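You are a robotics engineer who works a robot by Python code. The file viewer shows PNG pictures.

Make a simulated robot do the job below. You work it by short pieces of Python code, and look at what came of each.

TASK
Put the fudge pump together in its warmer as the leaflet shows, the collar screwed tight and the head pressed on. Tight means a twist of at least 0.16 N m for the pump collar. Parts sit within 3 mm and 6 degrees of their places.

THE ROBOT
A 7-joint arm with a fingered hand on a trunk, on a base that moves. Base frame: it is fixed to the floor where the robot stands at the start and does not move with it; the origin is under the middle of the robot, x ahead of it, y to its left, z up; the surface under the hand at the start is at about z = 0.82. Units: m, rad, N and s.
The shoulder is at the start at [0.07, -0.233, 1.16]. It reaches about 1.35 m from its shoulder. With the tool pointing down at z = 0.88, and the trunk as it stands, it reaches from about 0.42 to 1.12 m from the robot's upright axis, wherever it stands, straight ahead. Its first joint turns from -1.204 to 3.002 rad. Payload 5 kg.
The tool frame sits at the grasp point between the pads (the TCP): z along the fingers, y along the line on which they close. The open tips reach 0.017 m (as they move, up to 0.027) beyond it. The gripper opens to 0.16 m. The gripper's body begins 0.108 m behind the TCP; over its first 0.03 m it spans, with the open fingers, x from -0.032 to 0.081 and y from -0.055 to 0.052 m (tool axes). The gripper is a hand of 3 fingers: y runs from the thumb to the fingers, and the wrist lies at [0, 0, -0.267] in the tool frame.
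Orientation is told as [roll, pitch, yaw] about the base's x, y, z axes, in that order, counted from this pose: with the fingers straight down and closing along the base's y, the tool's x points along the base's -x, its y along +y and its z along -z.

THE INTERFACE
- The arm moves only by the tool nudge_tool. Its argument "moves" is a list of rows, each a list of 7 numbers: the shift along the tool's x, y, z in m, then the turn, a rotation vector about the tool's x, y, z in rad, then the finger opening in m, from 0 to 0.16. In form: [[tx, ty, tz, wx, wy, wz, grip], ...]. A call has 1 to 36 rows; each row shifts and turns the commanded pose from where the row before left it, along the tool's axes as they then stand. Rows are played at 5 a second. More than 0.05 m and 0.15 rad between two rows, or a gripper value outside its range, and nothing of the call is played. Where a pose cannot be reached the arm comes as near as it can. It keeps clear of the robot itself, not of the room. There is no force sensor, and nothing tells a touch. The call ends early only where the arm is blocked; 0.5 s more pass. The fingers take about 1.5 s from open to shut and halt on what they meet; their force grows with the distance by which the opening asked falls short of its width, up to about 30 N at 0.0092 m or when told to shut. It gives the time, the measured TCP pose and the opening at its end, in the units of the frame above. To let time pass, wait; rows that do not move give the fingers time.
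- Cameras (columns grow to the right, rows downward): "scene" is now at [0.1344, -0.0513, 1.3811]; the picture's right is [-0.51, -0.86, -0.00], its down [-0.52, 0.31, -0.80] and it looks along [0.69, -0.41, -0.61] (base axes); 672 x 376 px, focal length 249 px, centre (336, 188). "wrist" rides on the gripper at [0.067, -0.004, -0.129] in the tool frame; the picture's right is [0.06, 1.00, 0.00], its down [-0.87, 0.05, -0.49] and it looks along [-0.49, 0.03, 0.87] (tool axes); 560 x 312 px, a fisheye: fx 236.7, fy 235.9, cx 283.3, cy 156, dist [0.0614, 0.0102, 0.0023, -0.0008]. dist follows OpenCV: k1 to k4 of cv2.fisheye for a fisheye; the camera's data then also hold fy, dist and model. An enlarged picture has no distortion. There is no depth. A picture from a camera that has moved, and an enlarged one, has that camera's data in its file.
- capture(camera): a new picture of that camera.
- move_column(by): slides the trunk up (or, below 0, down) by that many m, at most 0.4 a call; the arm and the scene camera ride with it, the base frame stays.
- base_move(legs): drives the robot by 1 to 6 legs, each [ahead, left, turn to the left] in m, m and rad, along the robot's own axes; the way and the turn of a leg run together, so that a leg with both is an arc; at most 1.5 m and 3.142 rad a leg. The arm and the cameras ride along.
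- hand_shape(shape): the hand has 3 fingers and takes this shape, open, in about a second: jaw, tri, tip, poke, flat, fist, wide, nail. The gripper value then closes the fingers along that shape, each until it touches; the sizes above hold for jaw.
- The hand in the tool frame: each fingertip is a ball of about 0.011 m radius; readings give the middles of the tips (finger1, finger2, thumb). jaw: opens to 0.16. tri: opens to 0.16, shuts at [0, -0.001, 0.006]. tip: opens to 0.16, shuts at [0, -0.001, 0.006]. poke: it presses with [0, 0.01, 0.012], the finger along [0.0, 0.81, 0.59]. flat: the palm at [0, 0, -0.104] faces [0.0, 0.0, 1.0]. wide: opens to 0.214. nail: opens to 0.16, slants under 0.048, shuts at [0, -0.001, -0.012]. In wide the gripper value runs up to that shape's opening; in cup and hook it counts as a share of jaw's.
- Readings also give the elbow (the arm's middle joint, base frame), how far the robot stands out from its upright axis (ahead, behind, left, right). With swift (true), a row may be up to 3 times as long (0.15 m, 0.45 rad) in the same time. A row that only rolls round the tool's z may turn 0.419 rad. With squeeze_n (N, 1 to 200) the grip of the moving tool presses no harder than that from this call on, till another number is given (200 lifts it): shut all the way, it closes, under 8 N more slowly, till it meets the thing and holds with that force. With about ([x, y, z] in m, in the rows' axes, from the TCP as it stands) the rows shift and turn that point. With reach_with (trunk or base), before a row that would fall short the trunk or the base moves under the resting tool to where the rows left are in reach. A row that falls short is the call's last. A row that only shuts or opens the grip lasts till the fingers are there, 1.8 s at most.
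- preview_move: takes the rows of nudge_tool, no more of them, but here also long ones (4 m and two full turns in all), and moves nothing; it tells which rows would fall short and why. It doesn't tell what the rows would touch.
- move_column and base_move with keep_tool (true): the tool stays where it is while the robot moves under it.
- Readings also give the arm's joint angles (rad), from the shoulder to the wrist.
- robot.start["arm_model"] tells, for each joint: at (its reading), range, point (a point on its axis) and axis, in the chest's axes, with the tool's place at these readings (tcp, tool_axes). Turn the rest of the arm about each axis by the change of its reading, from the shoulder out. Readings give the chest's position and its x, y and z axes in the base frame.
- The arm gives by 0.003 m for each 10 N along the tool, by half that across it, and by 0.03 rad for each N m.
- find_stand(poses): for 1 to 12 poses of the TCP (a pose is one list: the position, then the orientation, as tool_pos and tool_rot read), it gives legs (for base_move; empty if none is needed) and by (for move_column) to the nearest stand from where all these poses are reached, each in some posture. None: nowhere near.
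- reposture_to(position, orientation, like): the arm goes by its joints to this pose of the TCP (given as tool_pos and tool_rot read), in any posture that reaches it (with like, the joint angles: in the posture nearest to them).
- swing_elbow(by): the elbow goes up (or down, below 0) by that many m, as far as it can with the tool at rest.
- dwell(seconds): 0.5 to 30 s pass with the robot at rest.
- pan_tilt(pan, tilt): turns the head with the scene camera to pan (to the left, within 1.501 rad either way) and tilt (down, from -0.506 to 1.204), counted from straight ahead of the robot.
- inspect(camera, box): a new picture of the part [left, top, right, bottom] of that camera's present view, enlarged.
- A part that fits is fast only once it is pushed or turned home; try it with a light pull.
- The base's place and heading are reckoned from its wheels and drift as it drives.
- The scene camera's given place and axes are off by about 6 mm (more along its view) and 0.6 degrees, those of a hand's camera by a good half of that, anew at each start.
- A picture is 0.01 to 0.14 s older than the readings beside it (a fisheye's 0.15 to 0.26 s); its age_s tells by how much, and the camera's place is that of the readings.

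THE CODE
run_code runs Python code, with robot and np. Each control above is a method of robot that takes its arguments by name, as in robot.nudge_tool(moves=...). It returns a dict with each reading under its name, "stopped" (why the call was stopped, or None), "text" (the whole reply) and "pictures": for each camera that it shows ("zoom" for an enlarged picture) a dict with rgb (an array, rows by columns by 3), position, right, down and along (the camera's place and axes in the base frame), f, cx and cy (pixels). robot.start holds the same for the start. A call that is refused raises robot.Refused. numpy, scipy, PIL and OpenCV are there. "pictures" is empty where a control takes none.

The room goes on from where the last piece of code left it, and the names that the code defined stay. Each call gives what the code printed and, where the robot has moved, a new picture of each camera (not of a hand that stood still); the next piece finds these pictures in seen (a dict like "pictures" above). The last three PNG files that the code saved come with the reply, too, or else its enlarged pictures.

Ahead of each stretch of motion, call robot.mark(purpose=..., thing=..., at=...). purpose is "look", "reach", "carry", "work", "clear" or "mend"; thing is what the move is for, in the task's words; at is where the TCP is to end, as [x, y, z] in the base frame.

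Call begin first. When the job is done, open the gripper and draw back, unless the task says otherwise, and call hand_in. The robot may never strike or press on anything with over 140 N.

Request:
begin()

```text
The code runs in /workdir/runs/start0.
clock: 0.0
tool_pos: [0.7024, -0.1545, 1.1977]
tool_rot: [0.001, 0.001, 0.0]
width: 0.1602
shape: jaw
fingertips: [[0.0152, 0.0896, 0.0069], [-0.0145, 0.0897, 0.0078], [-0.0002, -0.0918, 0.005]]
joint angles: [2.466, 0.501, -2.042, 1.763, -1.461, 0.747, 1.114]
elbow: [0.3995, -0.474, 1.5475]
trunk travel left (down, up): [-0.55, 0.39]
robot x, y, heading: [0.0007, 0.0001, 0.001]
stands out: [0.768, 0.28, 0.28, 0.573]
chest position: [0.0056, -0.0041, 1.1593]
chest axes: [[1.0, 0.0, -0.004], [0.0, 1.0, 0.0033], [0.004, -0.0033, 1.0]]
head pan, tilt: [-0.534, 0.646]
at 0 s; pictures: scene, wrist
```

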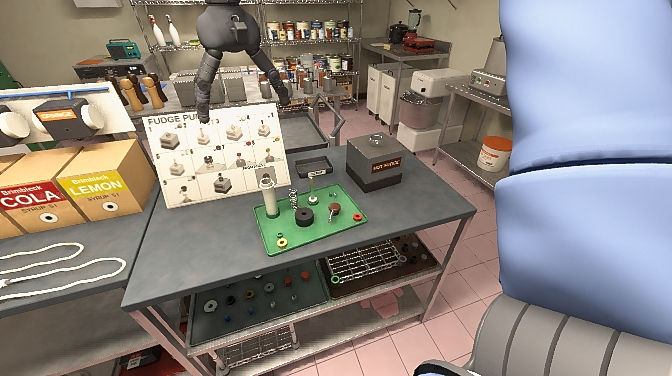

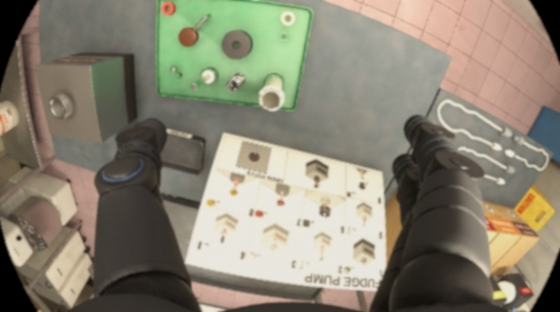

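```python
from PIL import Image
import os
print(robot.start.keys())
def sv(p,name,scale=1):
    im=Image.fromarray(p['rgb'])
    if scale!=1: im=im.resize((int(im.width*scale),int(im.height*scale)),Image.LANCZOS)
    im.save(name)
r=robot.inspect(camera='scene',box=[135,95,295,215]); z1=r['pictures']['zoom']; sv(z1,'leaf.png')
print(r['text'], z1['rgb'].shape)
r=robot.inspect(camera='scene',box=[245,160,375,260]); z2=r['pictures']['zoom']; sv(z2,'tray.png')
r=robot.inspect(camera='scene',box=[285,120,415,200]); z3=r['pictures']['zoom']; sv(z3,'warm.png')
print(robot.start['arm_model'])
```

```text
dict_keys(['stopped', 'text', 'clock', 'tool_pos', 'tool_rot', 'width', 'shape', 'fingertips', 'joint angles', 'elbow', 'trunk travel left (down, up)', 'robot x, y, heading', 'stands out', 'chest position', 'chest axes', 'head pan, tilt', 'pictures', 'arm_model'])
3.13 times; it has an f, cx and cy of its own (376, 672, 3)
{'at': [2.46667, 0.50143, -2.04134, 1.76331, -1.46102, 0.74648, 1.11439], 'range': [[-1.15192, 2.96706], [-0.40143, 2.56563], [-2.56563, 2.56563], [0.03491, 2.51327], [-1.46608, 1.46608], [-2.00713, 2.00713], [-3.00197, 3.00197]], 'point': [[0.0654, -0.1414, 0.0013], [0.0654, -0.2294, 0.0016], [0.1572, -0.3099, 0.1176], [0.395, -0.4685, 0.3901], [0.6341, -0.1163, 0.3813], [0.692, -0.1449, 0.3128], [0.6924, -0.1452, 0.2578]], 'axis': [[0.0, -1.0, 0.0033], [0.7833, -0.0021, -0.6217], [0.5452, -0.4783, 0.6885], [-0.5627, 0.4, 0.7235], [0.654, -0.3199, 0.6855], [0.441, 0.8975, -0.0019], [0.0071, -0.0056, -1.0]], 'slides': [False, False, False, False, False, False, False], 'tcp': [0.6939, -0.1464, 0.046], 'tool_axes': [[-1.0, 0.0002, -0.0071], [0.0002, 1.0, -0.0056], [0.0071, -0.0056, -1.0]]}
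at 0 s; pictures: leaf.png, tray.png, warm.png
```

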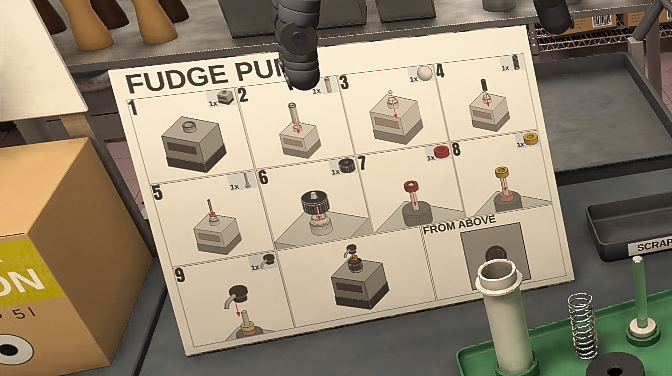

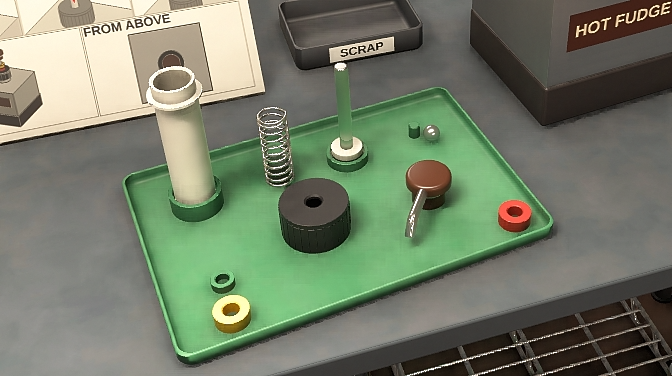

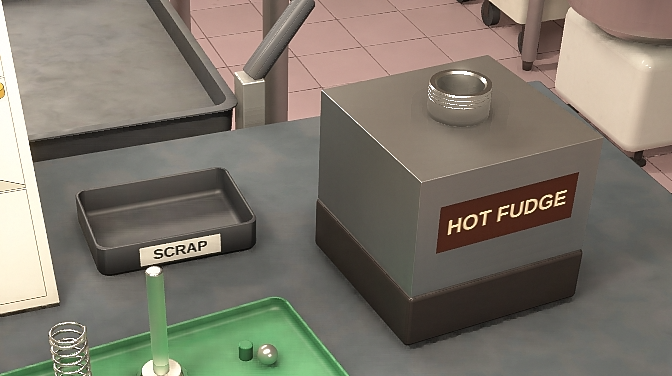

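```python
def zoom(cam,box,name=None,scale=1):
    r=robot.inspect(camera=cam,box=box); z=r['pictures']['zoom']
    if name: sv(z,name,scale)
    return z
a=zoom('scene',[140,110,220,155],'l1.png',1.6)
b=zoom('scene',[205,105,285,150],'l2.png',1.6)
c=zoom('scene',[145,145,225,190],'l3.png',1.6)
```

```text
at 0 s; pictures: l1.png, l2.png, l3.png
```

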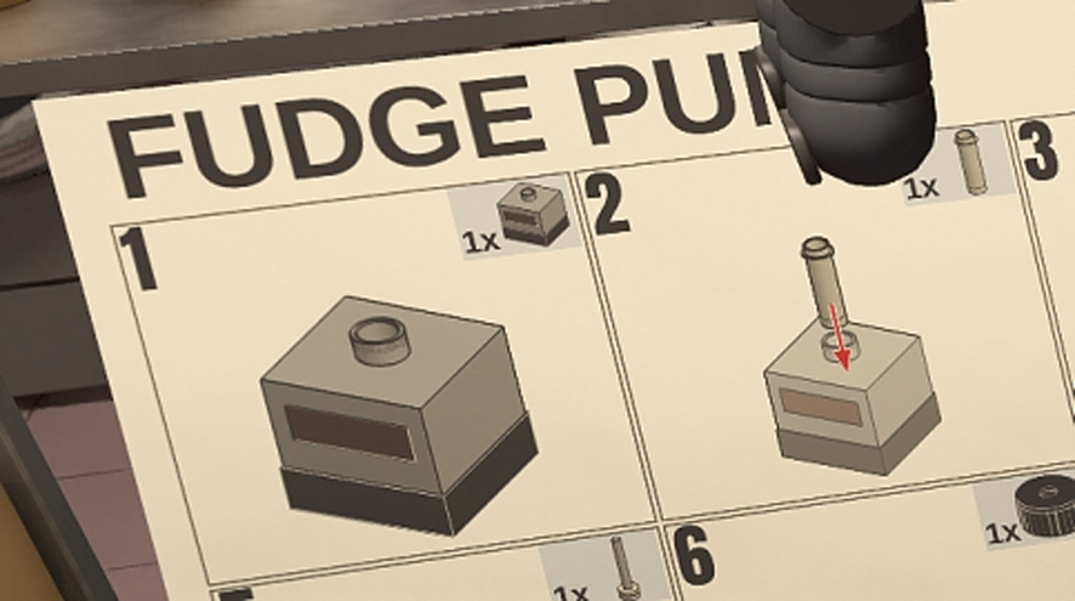

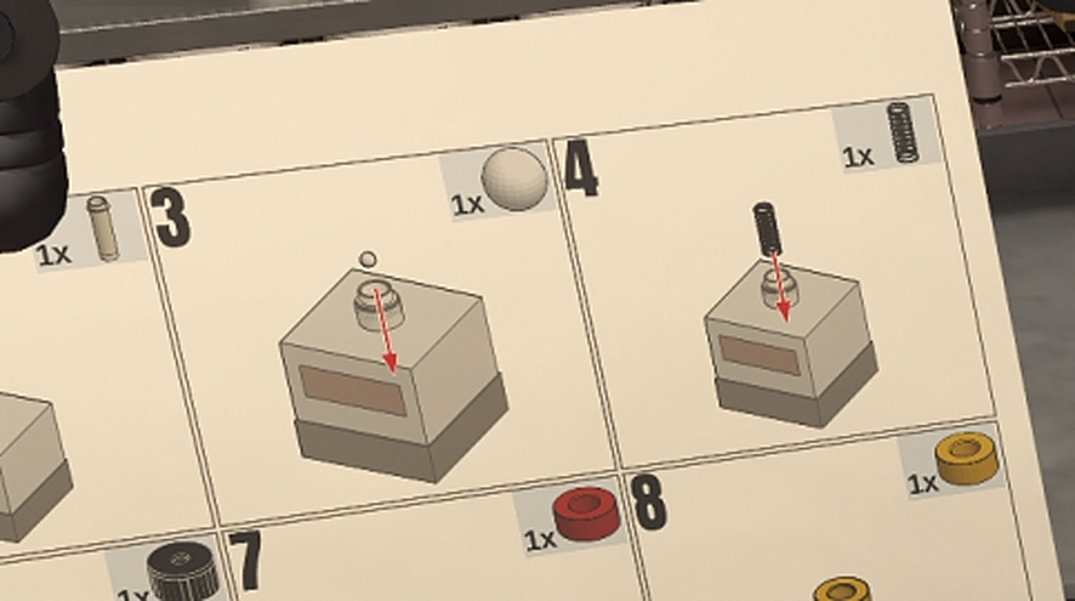

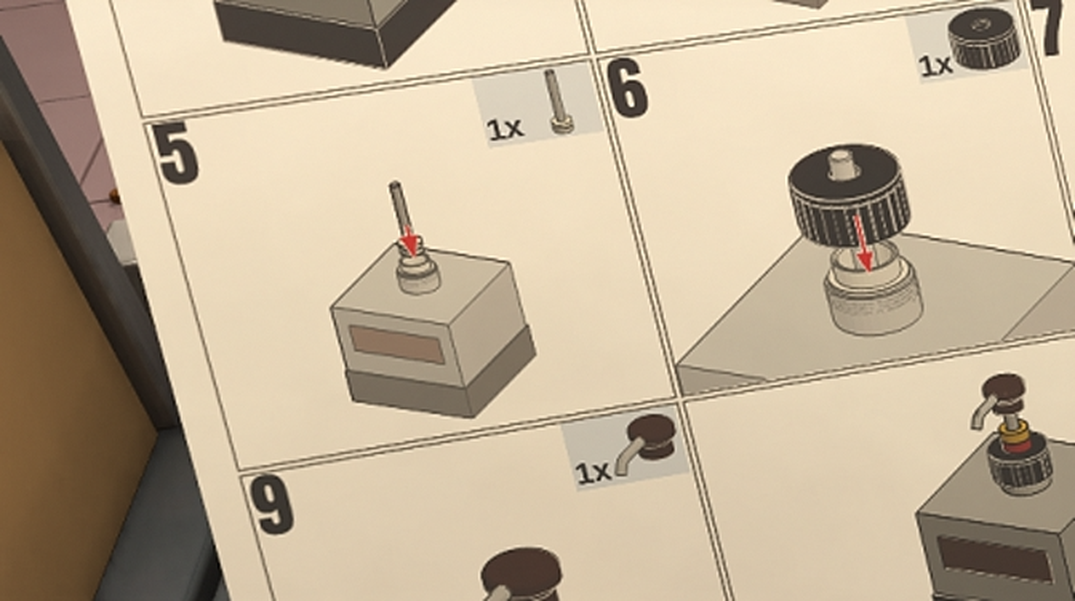

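```python
a=zoom('scene',[210,135,290,180],'l4.png',1.6)
b=zoom('scene',[155,168,235,213],'l5.png',1.6)
c=zoom('scene',[215,158,295,203],'l6.png',1.6)
```

```text
at 0 s; pictures: l4.png, l5.png, l6.png
```

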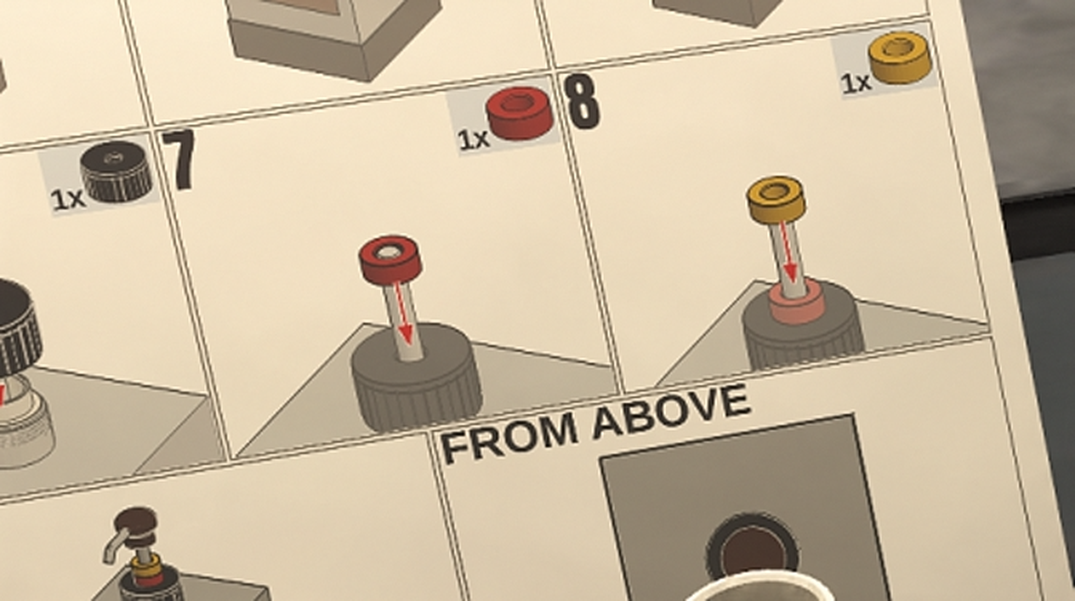

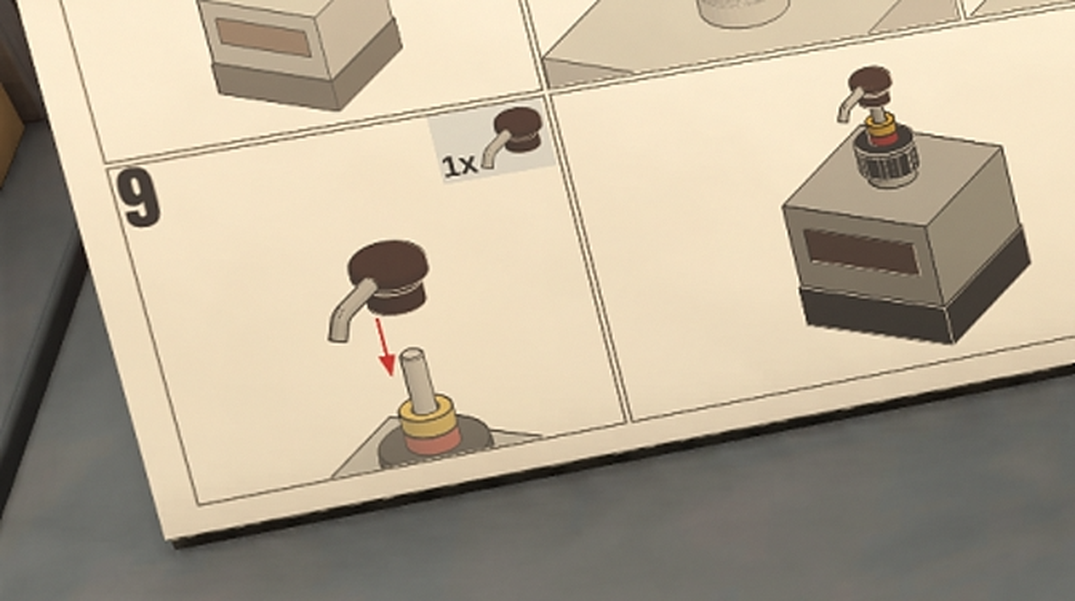

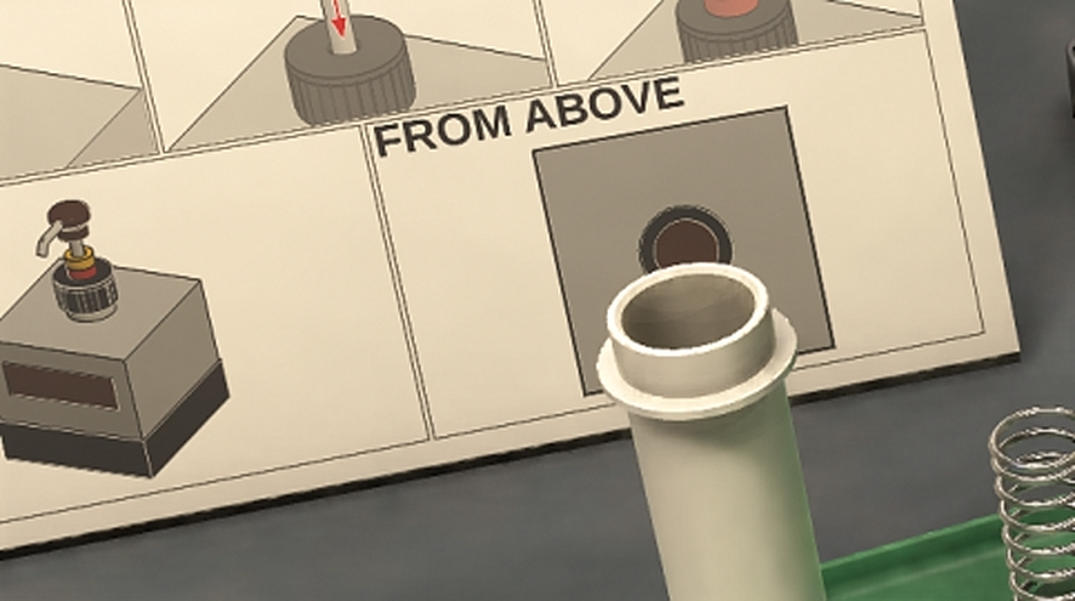

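```python
w1=zoom('wrist',[150,0,320,120],'w1.png',1.8)
w2=zoom('wrist',[210,125,320,195],'w2.png',1.6)
w3=zoom('wrist',[20,40,150,150],'w3.png',1.6)
for k,v in w1.items():
    if k!='rgb': print(k,v)
```

```text
position [ 0.639  -0.1581  1.3284]
right [-0.0623  0.9981  0.001 ]
down [0.8703 0.0539 0.4897]
along [ 0.4887  0.0313 -0.8719]
f 633.0
cx 447.8
cy 591.9
age_s 0.213
at 0 s; pictures: w1.png, w2.png, w3.png
```

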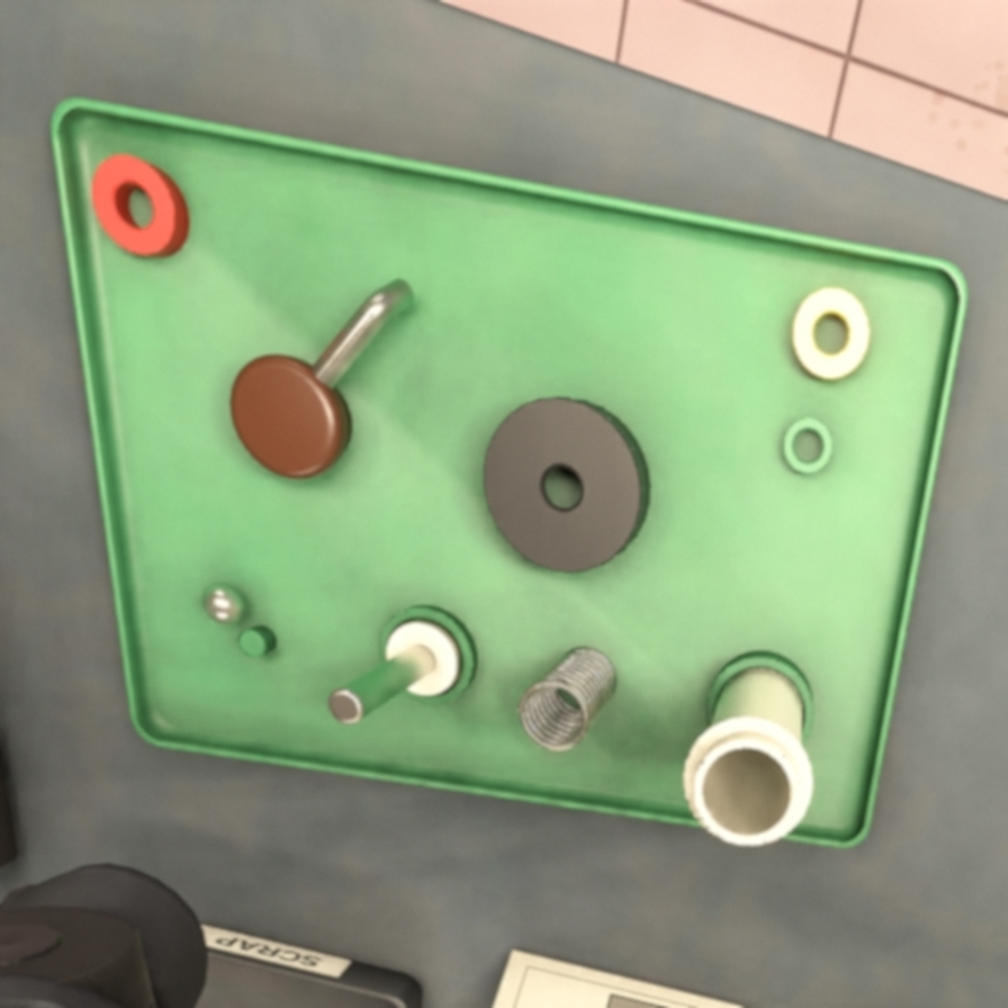

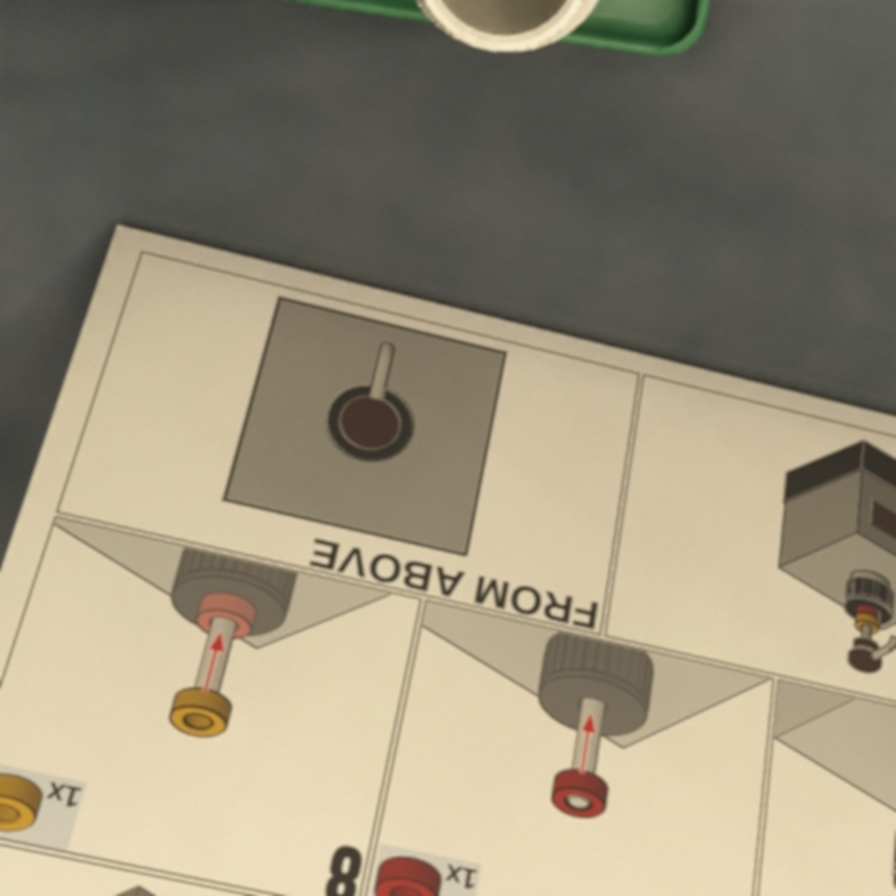

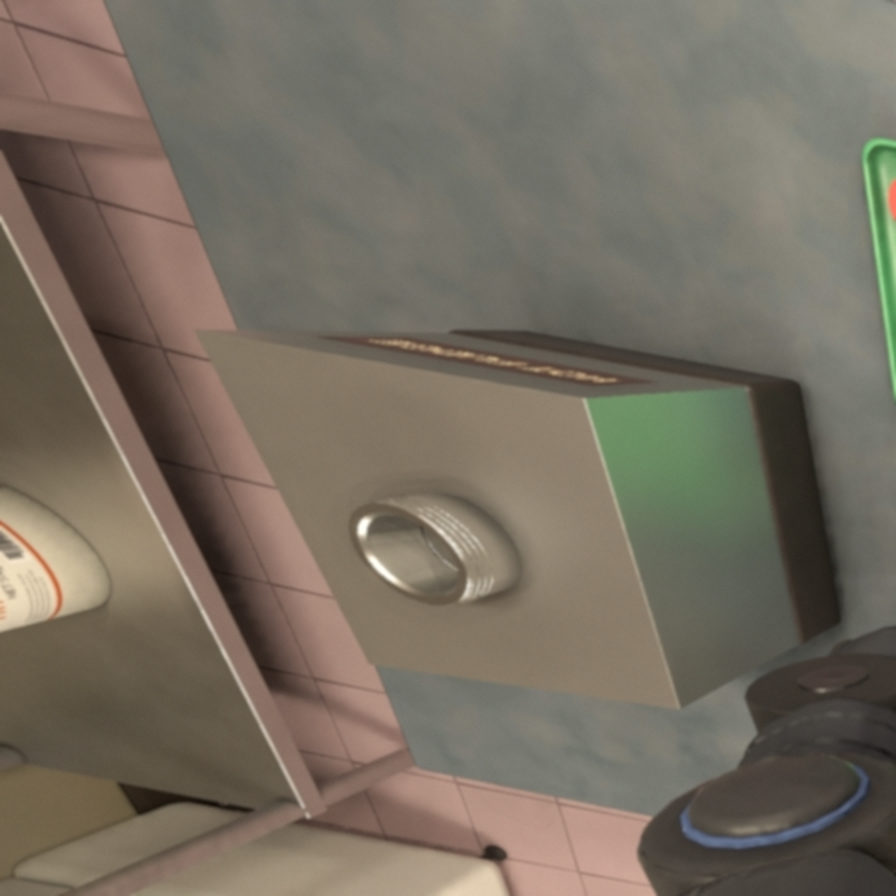

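```python
t1=zoom('scene',[250,170,320,222],'t1.png',1.8)
t2=zoom('scene',[298,168,372,226],'t2.png',1.8)
t3=zoom('scene',[255,200,330,258],'t3.png',1.8)
for k,v in t1.items():
    if k!='rgb': print(k,v)
```

```text
position [ 0.1344 -0.0513  1.3811]
right [-5.094e-01 -8.605e-01 -8.000e-04]
down [-0.5206  0.309  -0.7959]
along [ 0.6852 -0.4051 -0.6054]
f 1803.4
cx 704.8
cy 130.2
age_s 0.042
at 0 s; pictures: t1.png, t2.png, t3.png
```

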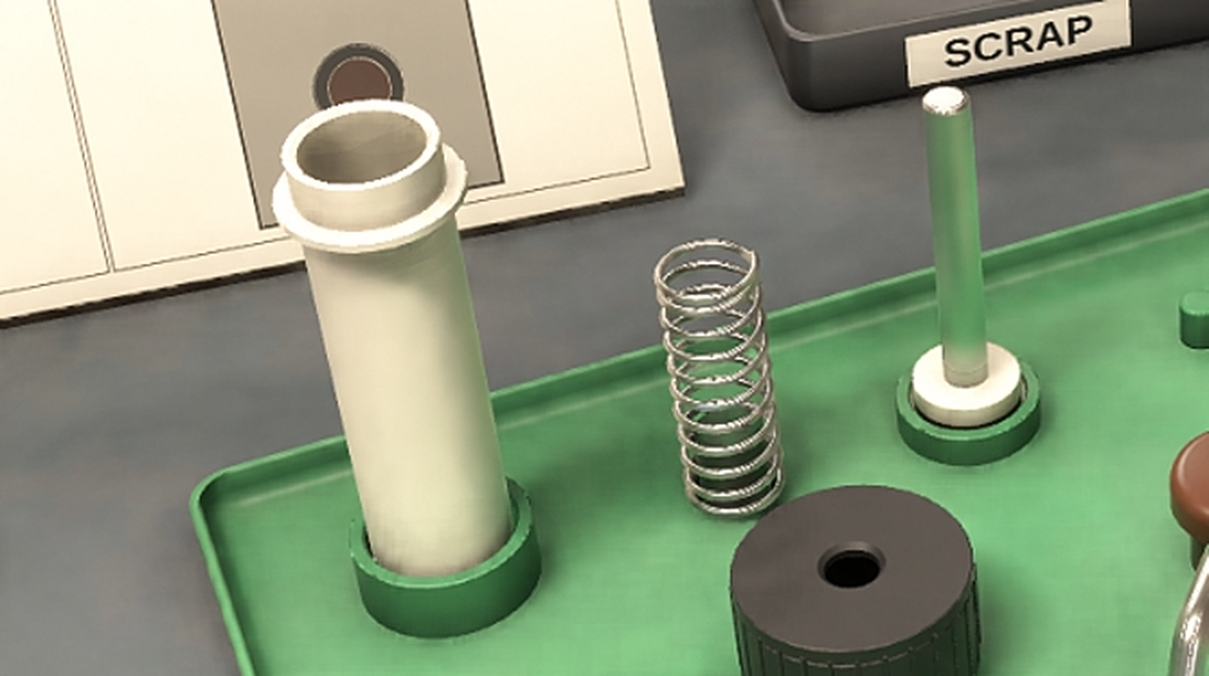

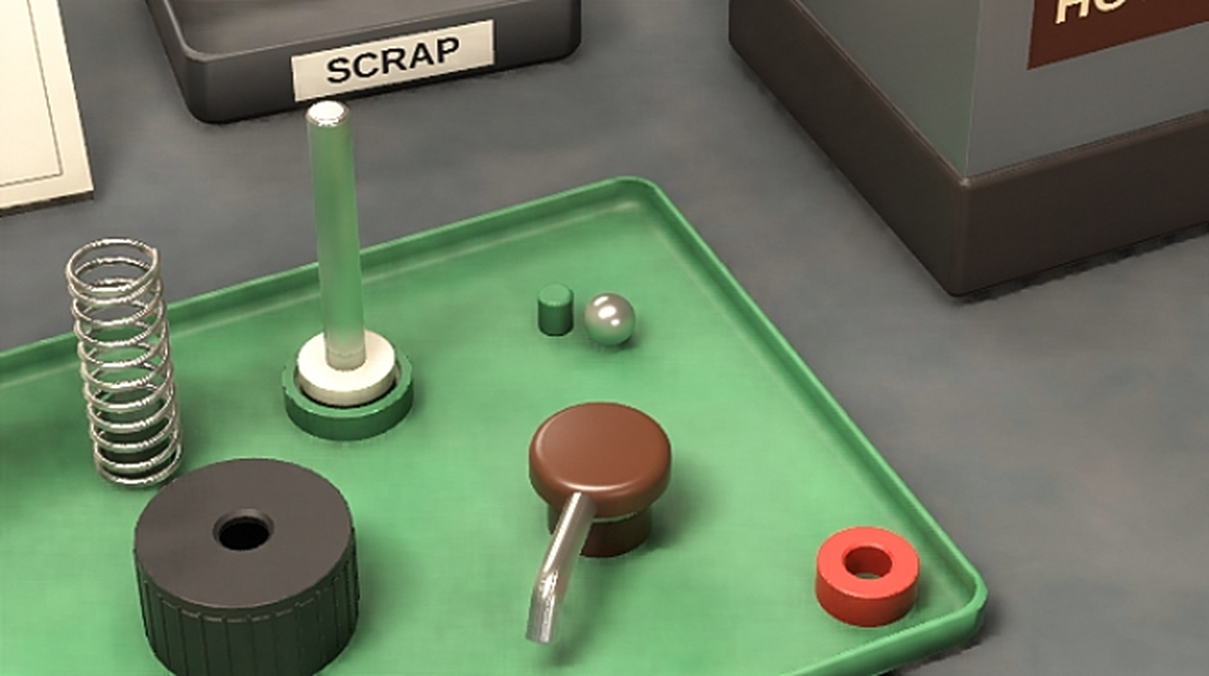

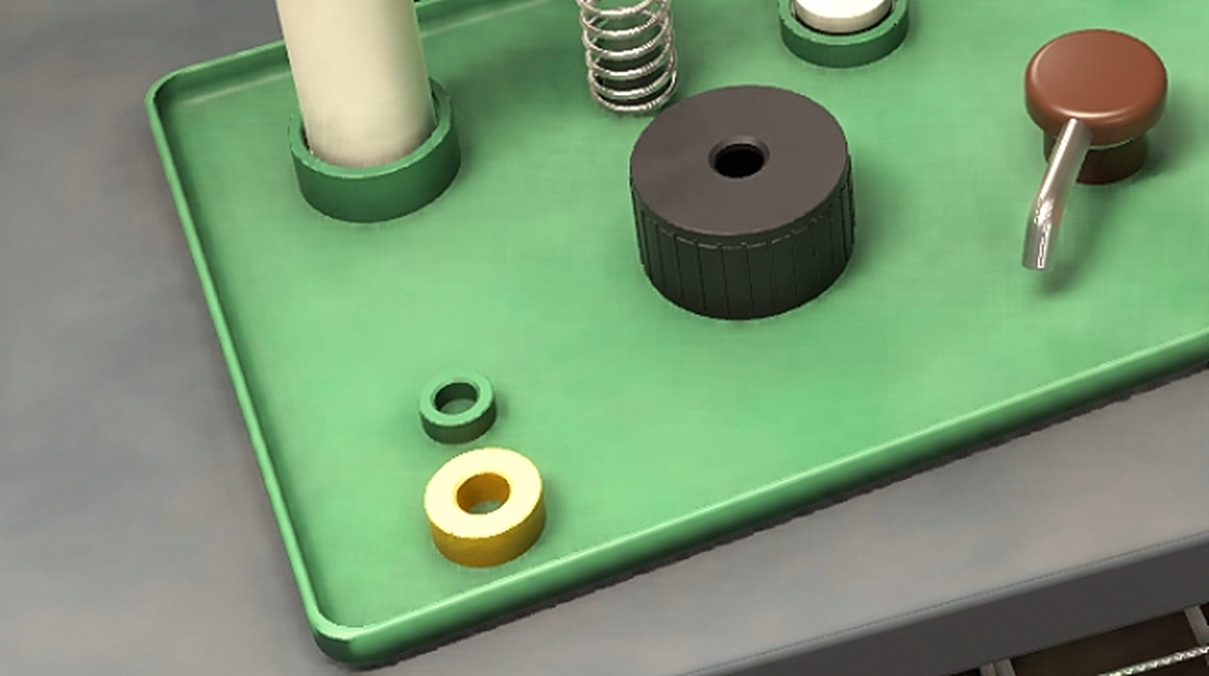

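```python
import cv2
from scipy.spatial.transform import Rotation as Ro
from scipy.optimize import least_squares
np.set_printoptions(precision=4,suppress=True,linewidth=160)
def cam(p):
    R=np.array([p['right'],p['down'],p['along']],float).T
    U,S,Vt=np.linalg.svd(R); R=U@Vt
    return np.array(p['position'],float),R
def ray(p,u,v,s=1):
    if s!=1: u=(u+.5)/s-.5; v=(v+.5)/s-.5
    o,R=cam(p)
    d=np.array([(u-p['cx'])/p['f'],(v-p['cy'])/p.get('fy',p['f']),1.0])
    if p.get('dist') is not None:
        K=np.array([[p['f'],0,p['cx']],[0,p['fy'],p['cy']],[0,0,1]])
        xy=cv2.fisheye.undistortPoints(np.array([[[u,v]]],float),K,np.array(p['dist'],float))[0,0]
        d=np.array([xy[0],xy[1],1])
    d=R@d
    return o,d/np.linalg.norm(d)
def onz(p,u,v,z,s=1):
    o,d=ray(p,u,v,s); return o+d*(z-o[2])/d[2]
def tri(*rays):
    A=np.zeros((3,3));b=np.zeros(3)
    for o,d in rays:
        M=np.eye(3)-np.outer(d,d);A+=M;b+=M@o
    x=np.linalg.solve(A,b)
    return x,[round(float(np.linalg.norm(np.cross(x-o,d))),4) for o,d in rays]
def proj(p,X):
    o,R=cam(p); c=(np.atleast_2d(X)-o)@R
    if p.get('dist') is not None:
        r=np.hypot(c[:,0],c[:,1]); th=np.arctan2(r,c[:,2]); k=p['dist']
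        td=th*(1+k[0]*th**2+k[1]*th**4+k[2]*th**6+k[3]*th**8)
        return np.stack([p['cx']+p['f']*td*c[:,0]/r,p['cy']+p['fy']*td*c[:,1]/r],1)
    return np.stack([p['cx']+p['f']*c[:,0]/c[:,2],p['cy']+p['f']*c[:,1]/c[:,2]],1)
s=1.8
print('barrel top',tri(ray(t1,361,146,s),ray(w1,748,792,s)))
print('spring top',tri(ray(t1,707,270,s),ray(w1,553,717,s)))
print('rod top',tri(ray(t1,944,99,s),ray(w1,345,707,s)))
print('collar top',tri(ray(t1,852,565,s),ray(w1,562,487,s)))
print('ball',tri(ray(t2,609,320,s),ray(w1,224,605,s)))
print('peg top',tri(ray(t2,555,294,s),ray(w1,253,643,s)))
print('head top',tri(ray(t2,600,448,s),ray(w1,285,417,s)))
print('red top',tri(ray(t2,868,563,s),ray(w1,135,205,s)))
print('yellow top',tri(ray(t3,484,493,s),ray(w1,831,333,s)))
print('nest top',tri(ray(t3,457,397,s),ray(w1,807,447,s)))
print('neck top',tri(ray(z3,460,83),ray(w3,410,553,1.6)))
print('warmer top corners',tri(ray(z3,422,182),ray(w3,585,399,1.6)),tri(ray(z3,321,89),ray(w3,680,708,1.6)),tri(ray(z3,603,137),ray(w3,197,330,1.6)),tri(ray(z3,488,56),ray(w3,371,664,1.6)))
print('warmer base corner',tri(ray(z3,408,345),ray(w3,801,382,1.6)))
print(seen.keys() if 'seen' in globals() else None)
print({k:v for k,v in robot.start['pictures']['wrist'].items() if k!='rgb'})
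```

```text
barrel top (array([ 0.7437, -0.1733,  0.9594]), [0.003, 0.003])
spring top (array([ 0.7379, -0.2476,  0.8985]), [0.0023, 0.0023])
rod top (array([ 0.732 , -0.3112,  0.9298]), [0.0017, 0.0017])
collar top (array([ 0.6636, -0.2483,  0.8606]), [0.0025, 0.0025])
ball (array([ 0.7165, -0.3908,  0.8351]), [0.0019, 0.0019])
peg top (array([ 0.7295, -0.3795,  0.8406]), [0.0021, 0.0021])
head top (array([ 0.6476, -0.3472,  0.8564]), [0.002, 0.002])
red top (array([ 0.5868, -0.3947,  0.8404]), [0.0018, 0.0018])
yellow top (array([ 0.6086, -0.1537,  0.8409]), [0.0032, 0.0032])
nest top (array([ 0.6452, -0.16  ,  0.8362]), [0.0031, 0.0031])
neck top (array([ 0.7466, -0.5759,  0.996 ]), [0.0003, 0.0003])
warmer top corners (array([ 0.6799, -0.4938,  0.9699]), [0.001, 0.001]) (array([ 0.8327, -0.5093,  0.9709]), [0.0012, 0.0012]) (array([ 0.6629, -0.644 ,  0.9713]), [0.0004, 0.0004]) (array([ 0.8171, -0.6632,  0.9693]), [0.0004, 0.0004])
warmer base corner (array([ 0.6779, -0.4911,  0.8288]), [0.0026, 0.0026])
dict_keys(['scene', 'wrist'])
{'position': array([ 0.639 , -0.1581,  1.3284]), 'right': array([-0.0623,  0.9981,  0.001 ]), 'down': array([0.8703, 0.0539, 0.4897]), 'along': array([ 0.4887,  0.0313, -0.8719]), 'f': 236.7, 'cx': 283.3, 'cy': 156.0, 'fy': 235.9, 'dist': array([ 0.0614,  0.0102,  0.0023, -0.0008]), 'model': 'fisheye', 'age_s': 0.213}
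at 0 s; pictures: none, as the robot has not moved
```

```python
h1=zoom('scene',[160,10,330,130],'h1.png',1.8)
n1=zoom('scene',[356,126,400,151],'n1.png',1.6)
def draw(p,name,pts=(),circles=(),scale=1.6,lines=()):
    im=np.array(Image.fromarray(p['rgb']).resize((int(p['rgb'].shape[1]*scale),int(p['rgb'].shape[0]*scale)),Image.LANCZOS))
    f=lambda X:(proj(p,X)+.5)*scale-.5
    for X in pts:
        u=f(X)[0]; cv2.drawMarker(im,(int(round(u[0])),int(round(u[1]))),(255,0,255),cv2.MARKER_CROSS,12,1)
    for c in circles:
        C,r=np.array(c[0]),c[1]; n=np.array(c[2]) if len(c)>2 else np.array([0,0,1.]); n=n/np.linalg.norm(n)
        a=np.cross(n,[1,0,0.] if abs(n[0])<.9 else [0,1.,0]);a/=np.linalg.norm(a);b=np.cross(n,a)
        t=np.linspace(0,2*np.pi,60,endpoint=False)
        for u in f(C+r*(np.outer(np.cos(t),a)+np.outer(np.sin(t),b))):
            if np.all(np.abs(u)<5000): cv2.circle(im,(int(round(u[0]*16)),int(round(u[1]*16))),16,(0,255,255),-1,cv2.LINE_AA,4)
    for A,B in lines:
        u=f(np.array([A,B])); cv2.line(im,tuple(np.round(u[0]*16).astype(int).tolist()),tuple(np.round(u[1]*16).astype(int).tolist()),(255,255,0),1,cv2.LINE_AA,4)
    Image.fromarray(im).save(name)
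R0=np.diag([-1.,1,-1])
def Rof(rpy): return Ro.from_euler('xyz',rpy).as_matrix()@R0
def pose(r): return np.array(r['tool_pos'],float),Rof(r['tool_rot'])
def tips(r):
    p,R=pose(r); return p+np.array(r['fingertips'])@R.T
T=tips(robot.start)
draw(h1,'h1.png',pts=T,circles=[(t,0.011,t-h1['position']) for t in T],scale=1.8)
ws=robot.start['pictures']['wrist']
draw(ws,'ws.png',pts=T,circles=[(t,0.011,t-ws['position']) for t in T],scale=2)
print(robot.start['tool_pos'],robot.start['tool_rot'],robot.start['fingertips'])
```

```text
[0.7024, -0.1545, 1.1977] [0.001, 0.001, 0.0] [[0.0152, 0.0896, 0.0069], [-0.0145, 0.0897, 0.0078], [-0.0002, -0.0918, 0.005]]
at 0 s; pictures: n1.png, h1.png, ws.png
```

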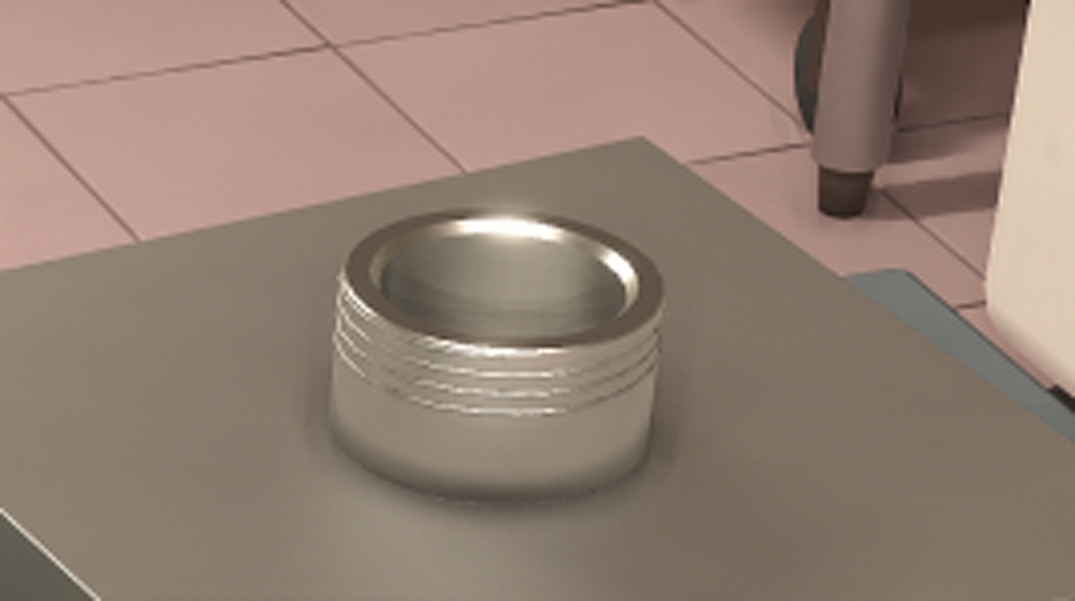

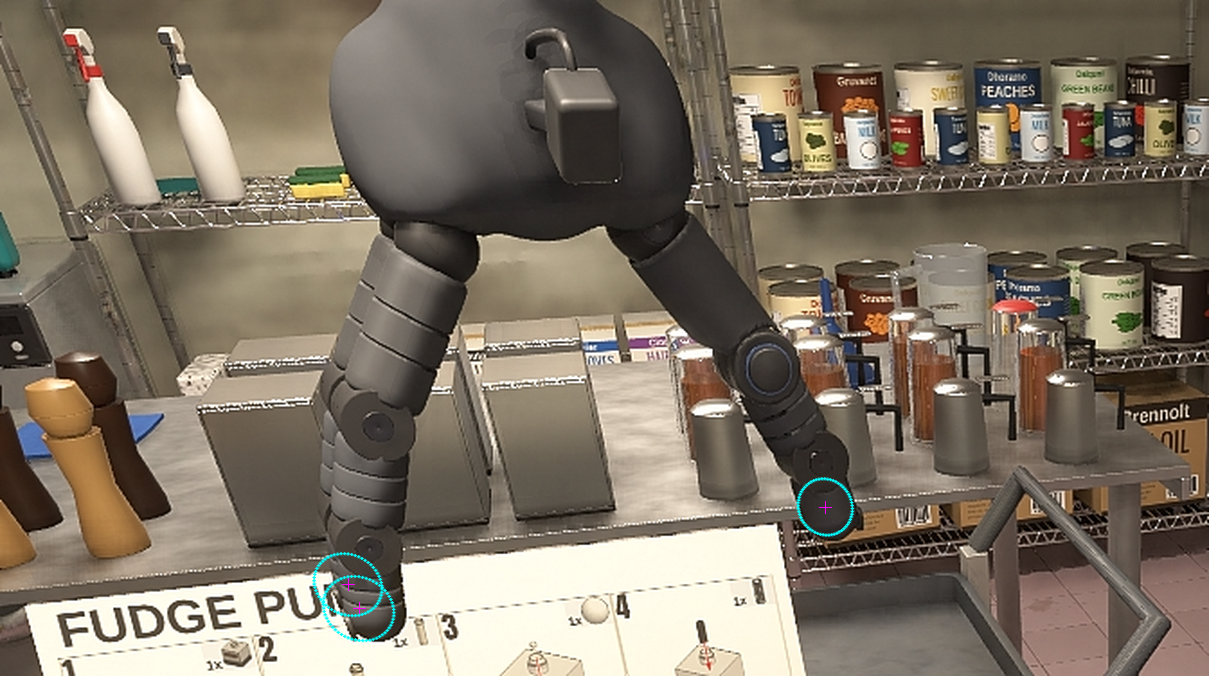

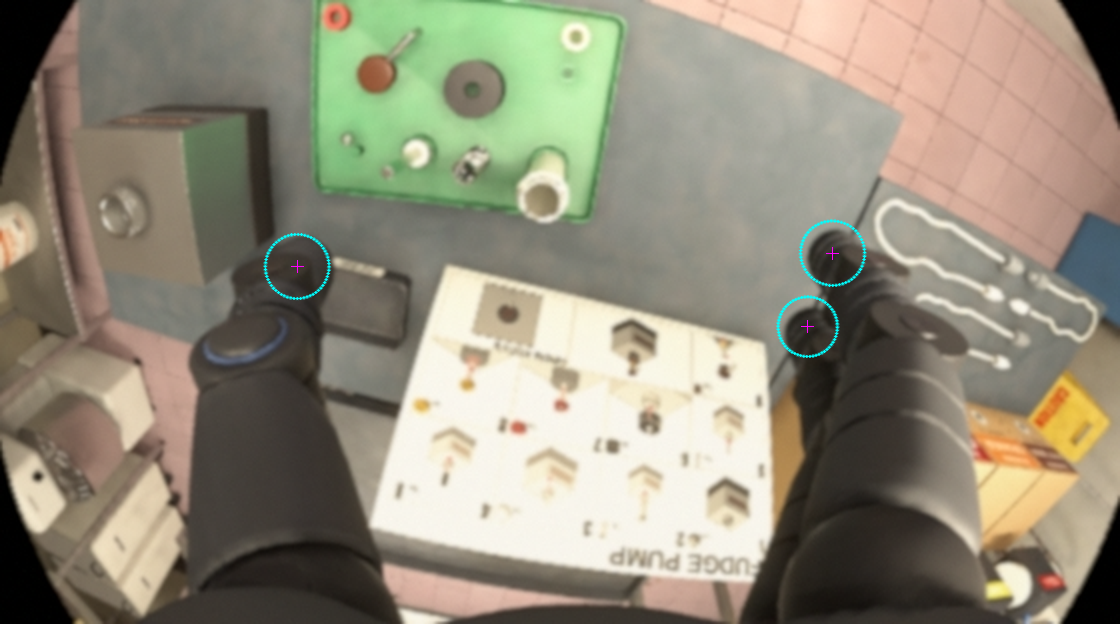

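```python
class S: pass
st=S(); st.p,st.R=pose(robot.start); st.R=Rof([0,0,0]); st.g=0.16; st.last=robot.start
st.p=np.array(robot.start['tool_pos'],float); st.R=Rof(robot.start['tool_rot'])
LOG=[]
def Ry(yaw,roll=0,pitch=0): return Rof([roll,pitch,yaw])
def rows_from(poses,p=None,R=None):
    p=st.p if p is None else p; R=st.R if R is None else R
    rows=[]
    for q,Q,g in poses:
        rows.append([*(R.T@(q-p)),*Ro.from_matrix(R.T@Q).as_rotvec(),float(g)])
        p,R=q,Q
    return [[float(x) for x in r] for r in rows]
def path(wps,v=0.035,w=0.12,ease=True,nmin=1,blend=0.0):
    """wps: list of (pos,R or None,grip or None); resampled into rows with eased ends and rounded corners"""
    P=[st.p];Rs=[st.R];G=[st.g]
    for q,Q,g in wps:
        P.append(np.array(q,float)); Rs.append(Rs[-1] if Q is None else Q); G.append(G[-1] if g is None else g)
    L=[max(np.linalg.norm(P[i+1]-P[i])/v,np.linalg.norm(Ro.from_matrix(Rs[i].T@Rs[i+1]).as_rotvec())/w,1e-3) for i in range(len(wps))]
    c=np.concatenate([[0],np.cumsum(L)]); tot=c[-1]
    def at(s):
        s=min(max(s,0),tot); i=min(np.searchsorted(c,s,side='right')-1,len(L)-1); a=(s-c[i])/L[i]
        return P[i]+a*(P[i+1]-P[i]),Rs[i]@Ro.from_rotvec(a*Ro.from_matrix(Rs[i].T@Rs[i+1]).as_rotvec()).as_matrix(),G[i]+a*(G[i+1]-G[i])
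    n=max(nmin,int(np.ceil(tot+(1.3 if ease and tot>1.5 else 0))))
    wts=np.ones(n)
    if ease and n>=3: wts[0]=0.55;wts[-1]=0.35
    if ease and n>=6: wts[-2]=0.75
    ss=np.cumsum(wts)/wts.sum()*tot
    out=[]
    for s_ in ss:
        q,Q,g=at(s_)
        b=min(blend,s_,tot-s_)
        if b>0: q=np.mean([at(s_+d)[0] for d in np.linspace(-b,b,9)],0)
        out.append((q,Q,g))
    return out
def show(r):
    p,R=pose(r)
    print('t',r['clock'],'stopped',r['stopped'],'pos',p,'rot',r['tool_rot'],'w',r['width'],'| err mm',np.round((p-st.p)*1000,1),'mrad',np.round(Ro.from_matrix(R@st.R.T).as_rotvec()*1000,1))
    print('  q',r['joint angles'],'tips',r['fingertips'],'chest',r['chest position'])
def play(poses,quiet=False,**kw):
    rows=rows_from(poses)
    r=robot.nudge_tool(moves=rows,**kw)
    st.p,st.R,st.g=poses[-1]; st.last=r; LOG.append(r)
    if not quiet: show(r)
    if r['stopped']: print('TEXT',r['text'])
    return r
def go(wps,v=0.035,w=0.12,ease=True,nmin=1,blend=0.0,**kw): return play(path(wps,v,w,ease,nmin,blend),**kw)
def preview(wps):
    ps=[];R=st.R;g=st.g
    for q,Q,gg in wps:
        R=R if Q is None else Q; g=g if gg is None else gg; ps.append((np.array(q,float),R,g))
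    print(robot.preview_move(moves=rows_from(ps))['text'])
preview([([0.744,-0.174,1.02],Ry(0),0.07),([0.744,-0.174,0.96],None,None),([0.744,-0.174,1.14],None,None),([0.7466,-0.576,1.14],None,None),([0.7466,-0.576,1.01],None,None)])
robot.mark(purpose='reach',thing='pump barrel',at=[0.744,-0.174,0.96])
r=go([([0.744,-0.174,1.01],Ry(0),0.07)])
print(r['text'])
```

```text
would fall short: row 4 (row 4: joint 3, 5 at its end (1 is at the shoulder); short by 0.033 m and 0.0 rad; another posture of the arm reaches the last pose; with reach_with the robot looks for a place from which the rows are in reach)
fingertips at the last pose, as now bent (base frame): [[0.732, -0.485, 1.005], [0.762, -0.485, 1.005], [0.747, -0.667, 1.008]]
t 2.6 stopped None pos [ 0.7455 -0.1716  1.0116] rot [0.001, 0.001, 0.0] w 0.0683 | err mm [1.5 2.4 1.6] mrad [ 1.  1. -0.]
  q [2.311, 0.52, -2.208, 1.855, -1.18, 0.538, 1.237] tips [[0.0153, 0.0434, 0.0061], [-0.0153, 0.0447, 0.0065], [0.0003, -0.0461, 0.0046]] chest [0.006, -0.0042, 1.1595]
clock: 2.6
tool_pos: [0.7455, -0.1716, 1.0116]
tool_rot: [0.001, 0.001, 0.0]
width: 0.0683
shape: jaw
fingertips: [[0.0153, 0.0434, 0.0061], [-0.0153, 0.0447, 0.0065], [0.0003, -0.0461, 0.0046]]
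joint angles: [2.311, 0.52, -2.208, 1.855, -1.18, 0.538, 1.237]
elbow: [0.4561, -0.4864, 1.4815]
joints allow a turn about the tool's z of: [1.745, -4.363]
trunk travel left (down, up): [-0.55, 0.39]
robot x, y, heading: [0.0007, 0.0001, 0.001]
stands out: [0.806, 0.28, 0.28, 0.586]
chest position: [0.006, -0.0042, 1.1595]
chest axes: [[1.0, 0.0, -0.0043], [0.0, 1.0, 0.0034], [0.0043, -0.0034, 1.0]]
head pan, tilt: [-0.534, 0.646]
at 3 s; pictures: scene, wrist
```

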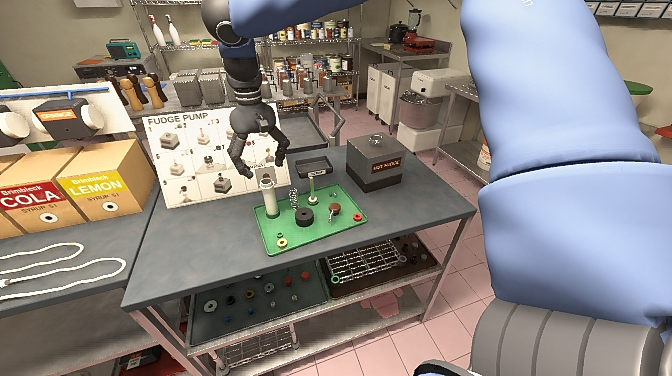

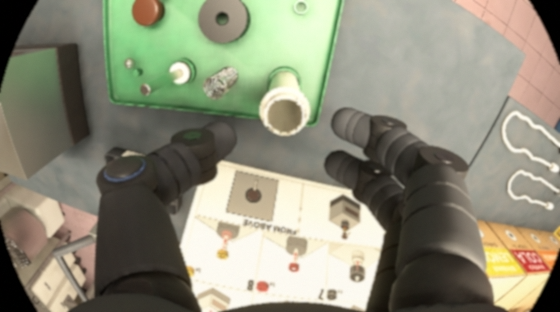

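```python
def zm(camn,X,half=0.035,name=None,scale=1.6):
    """zoom about a 3D point"""
    full=robot.capture(camera=camn)['pictures'][camn] if st.__dict__.get('full_t',{}).get(camn)!=id(st.last) else st.full[camn]
    st.__dict__.setdefault('full',{})[camn]=full; st.__dict__.setdefault('full_t',{})[camn]=id(st.last)
    u=proj(full,X)[0]; h=full['f']*half/np.linalg.norm(np.array(X)-full['position'])
    hw=h*(672/376 if camn=='scene' else 1)
    H,W=full['rgb'].shape[:2]
    box=[int(max(0,u[0]-hw)),int(max(0,u[1]-h)),int(min(W,u[0]+hw+1)),int(min(H,u[1]+h+1))]
    z=robot.inspect(camera=camn,box=box)['pictures']['zoom']; z['cam']=camn; z['read']=st.last
    if name: sv(z,name,scale)
    return z
for z in (w1,w2,w3): z['cam']='wrist'; z['read']=robot.start
for z in (t1,t2,t3,z1,z2,z3,n1,h1): z['cam']='scene'; z['read']=robot.start
b1=zm('wrist',[0.7437,-0.1733,0.95],0.04)
draw(b1,'a.png',circles=[([0.7437,-0.1733,0.9594],0.018)],scale=1.8)
b2=zoom('wrist',[110,0,270,110]); b2['cam']='wrist'; b2['read']=st.last; sv(b2,'b.png',1.8)
b3=zm('scene',[0.7437,-0.1733,0.97],0.08)
T=tips(st.last)
draw(b3,'c.png',circles=[([0.7437,-0.1733,0.9594],0.018)]+[(t,0.011,t-b3['position']) for t in T],scale=1.8)
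for z in (w1,b1):
    p,R=pose(z['read']); o,Rc=cam(z); print(R.T@(o-p),Ro.from_matrix(R.T@Rc).as_rotvec(),z['f'],z['rgb'].shape)
print(b3['position'],b3['along'])
```

```text
[ 0.0635 -0.0035 -0.1306] [-0.4107 -0.386   1.4725] 633.0 (560, 560, 3)
[ 0.067  -0.0054 -0.13  ] [-0.4119 -0.386   1.4737] 1321.2 (560, 560, 3)
[ 0.1348 -0.0514  1.3813] [ 0.685  -0.405  -0.6056]
at 3 s; pictures: a.png, b.png, c.png
```

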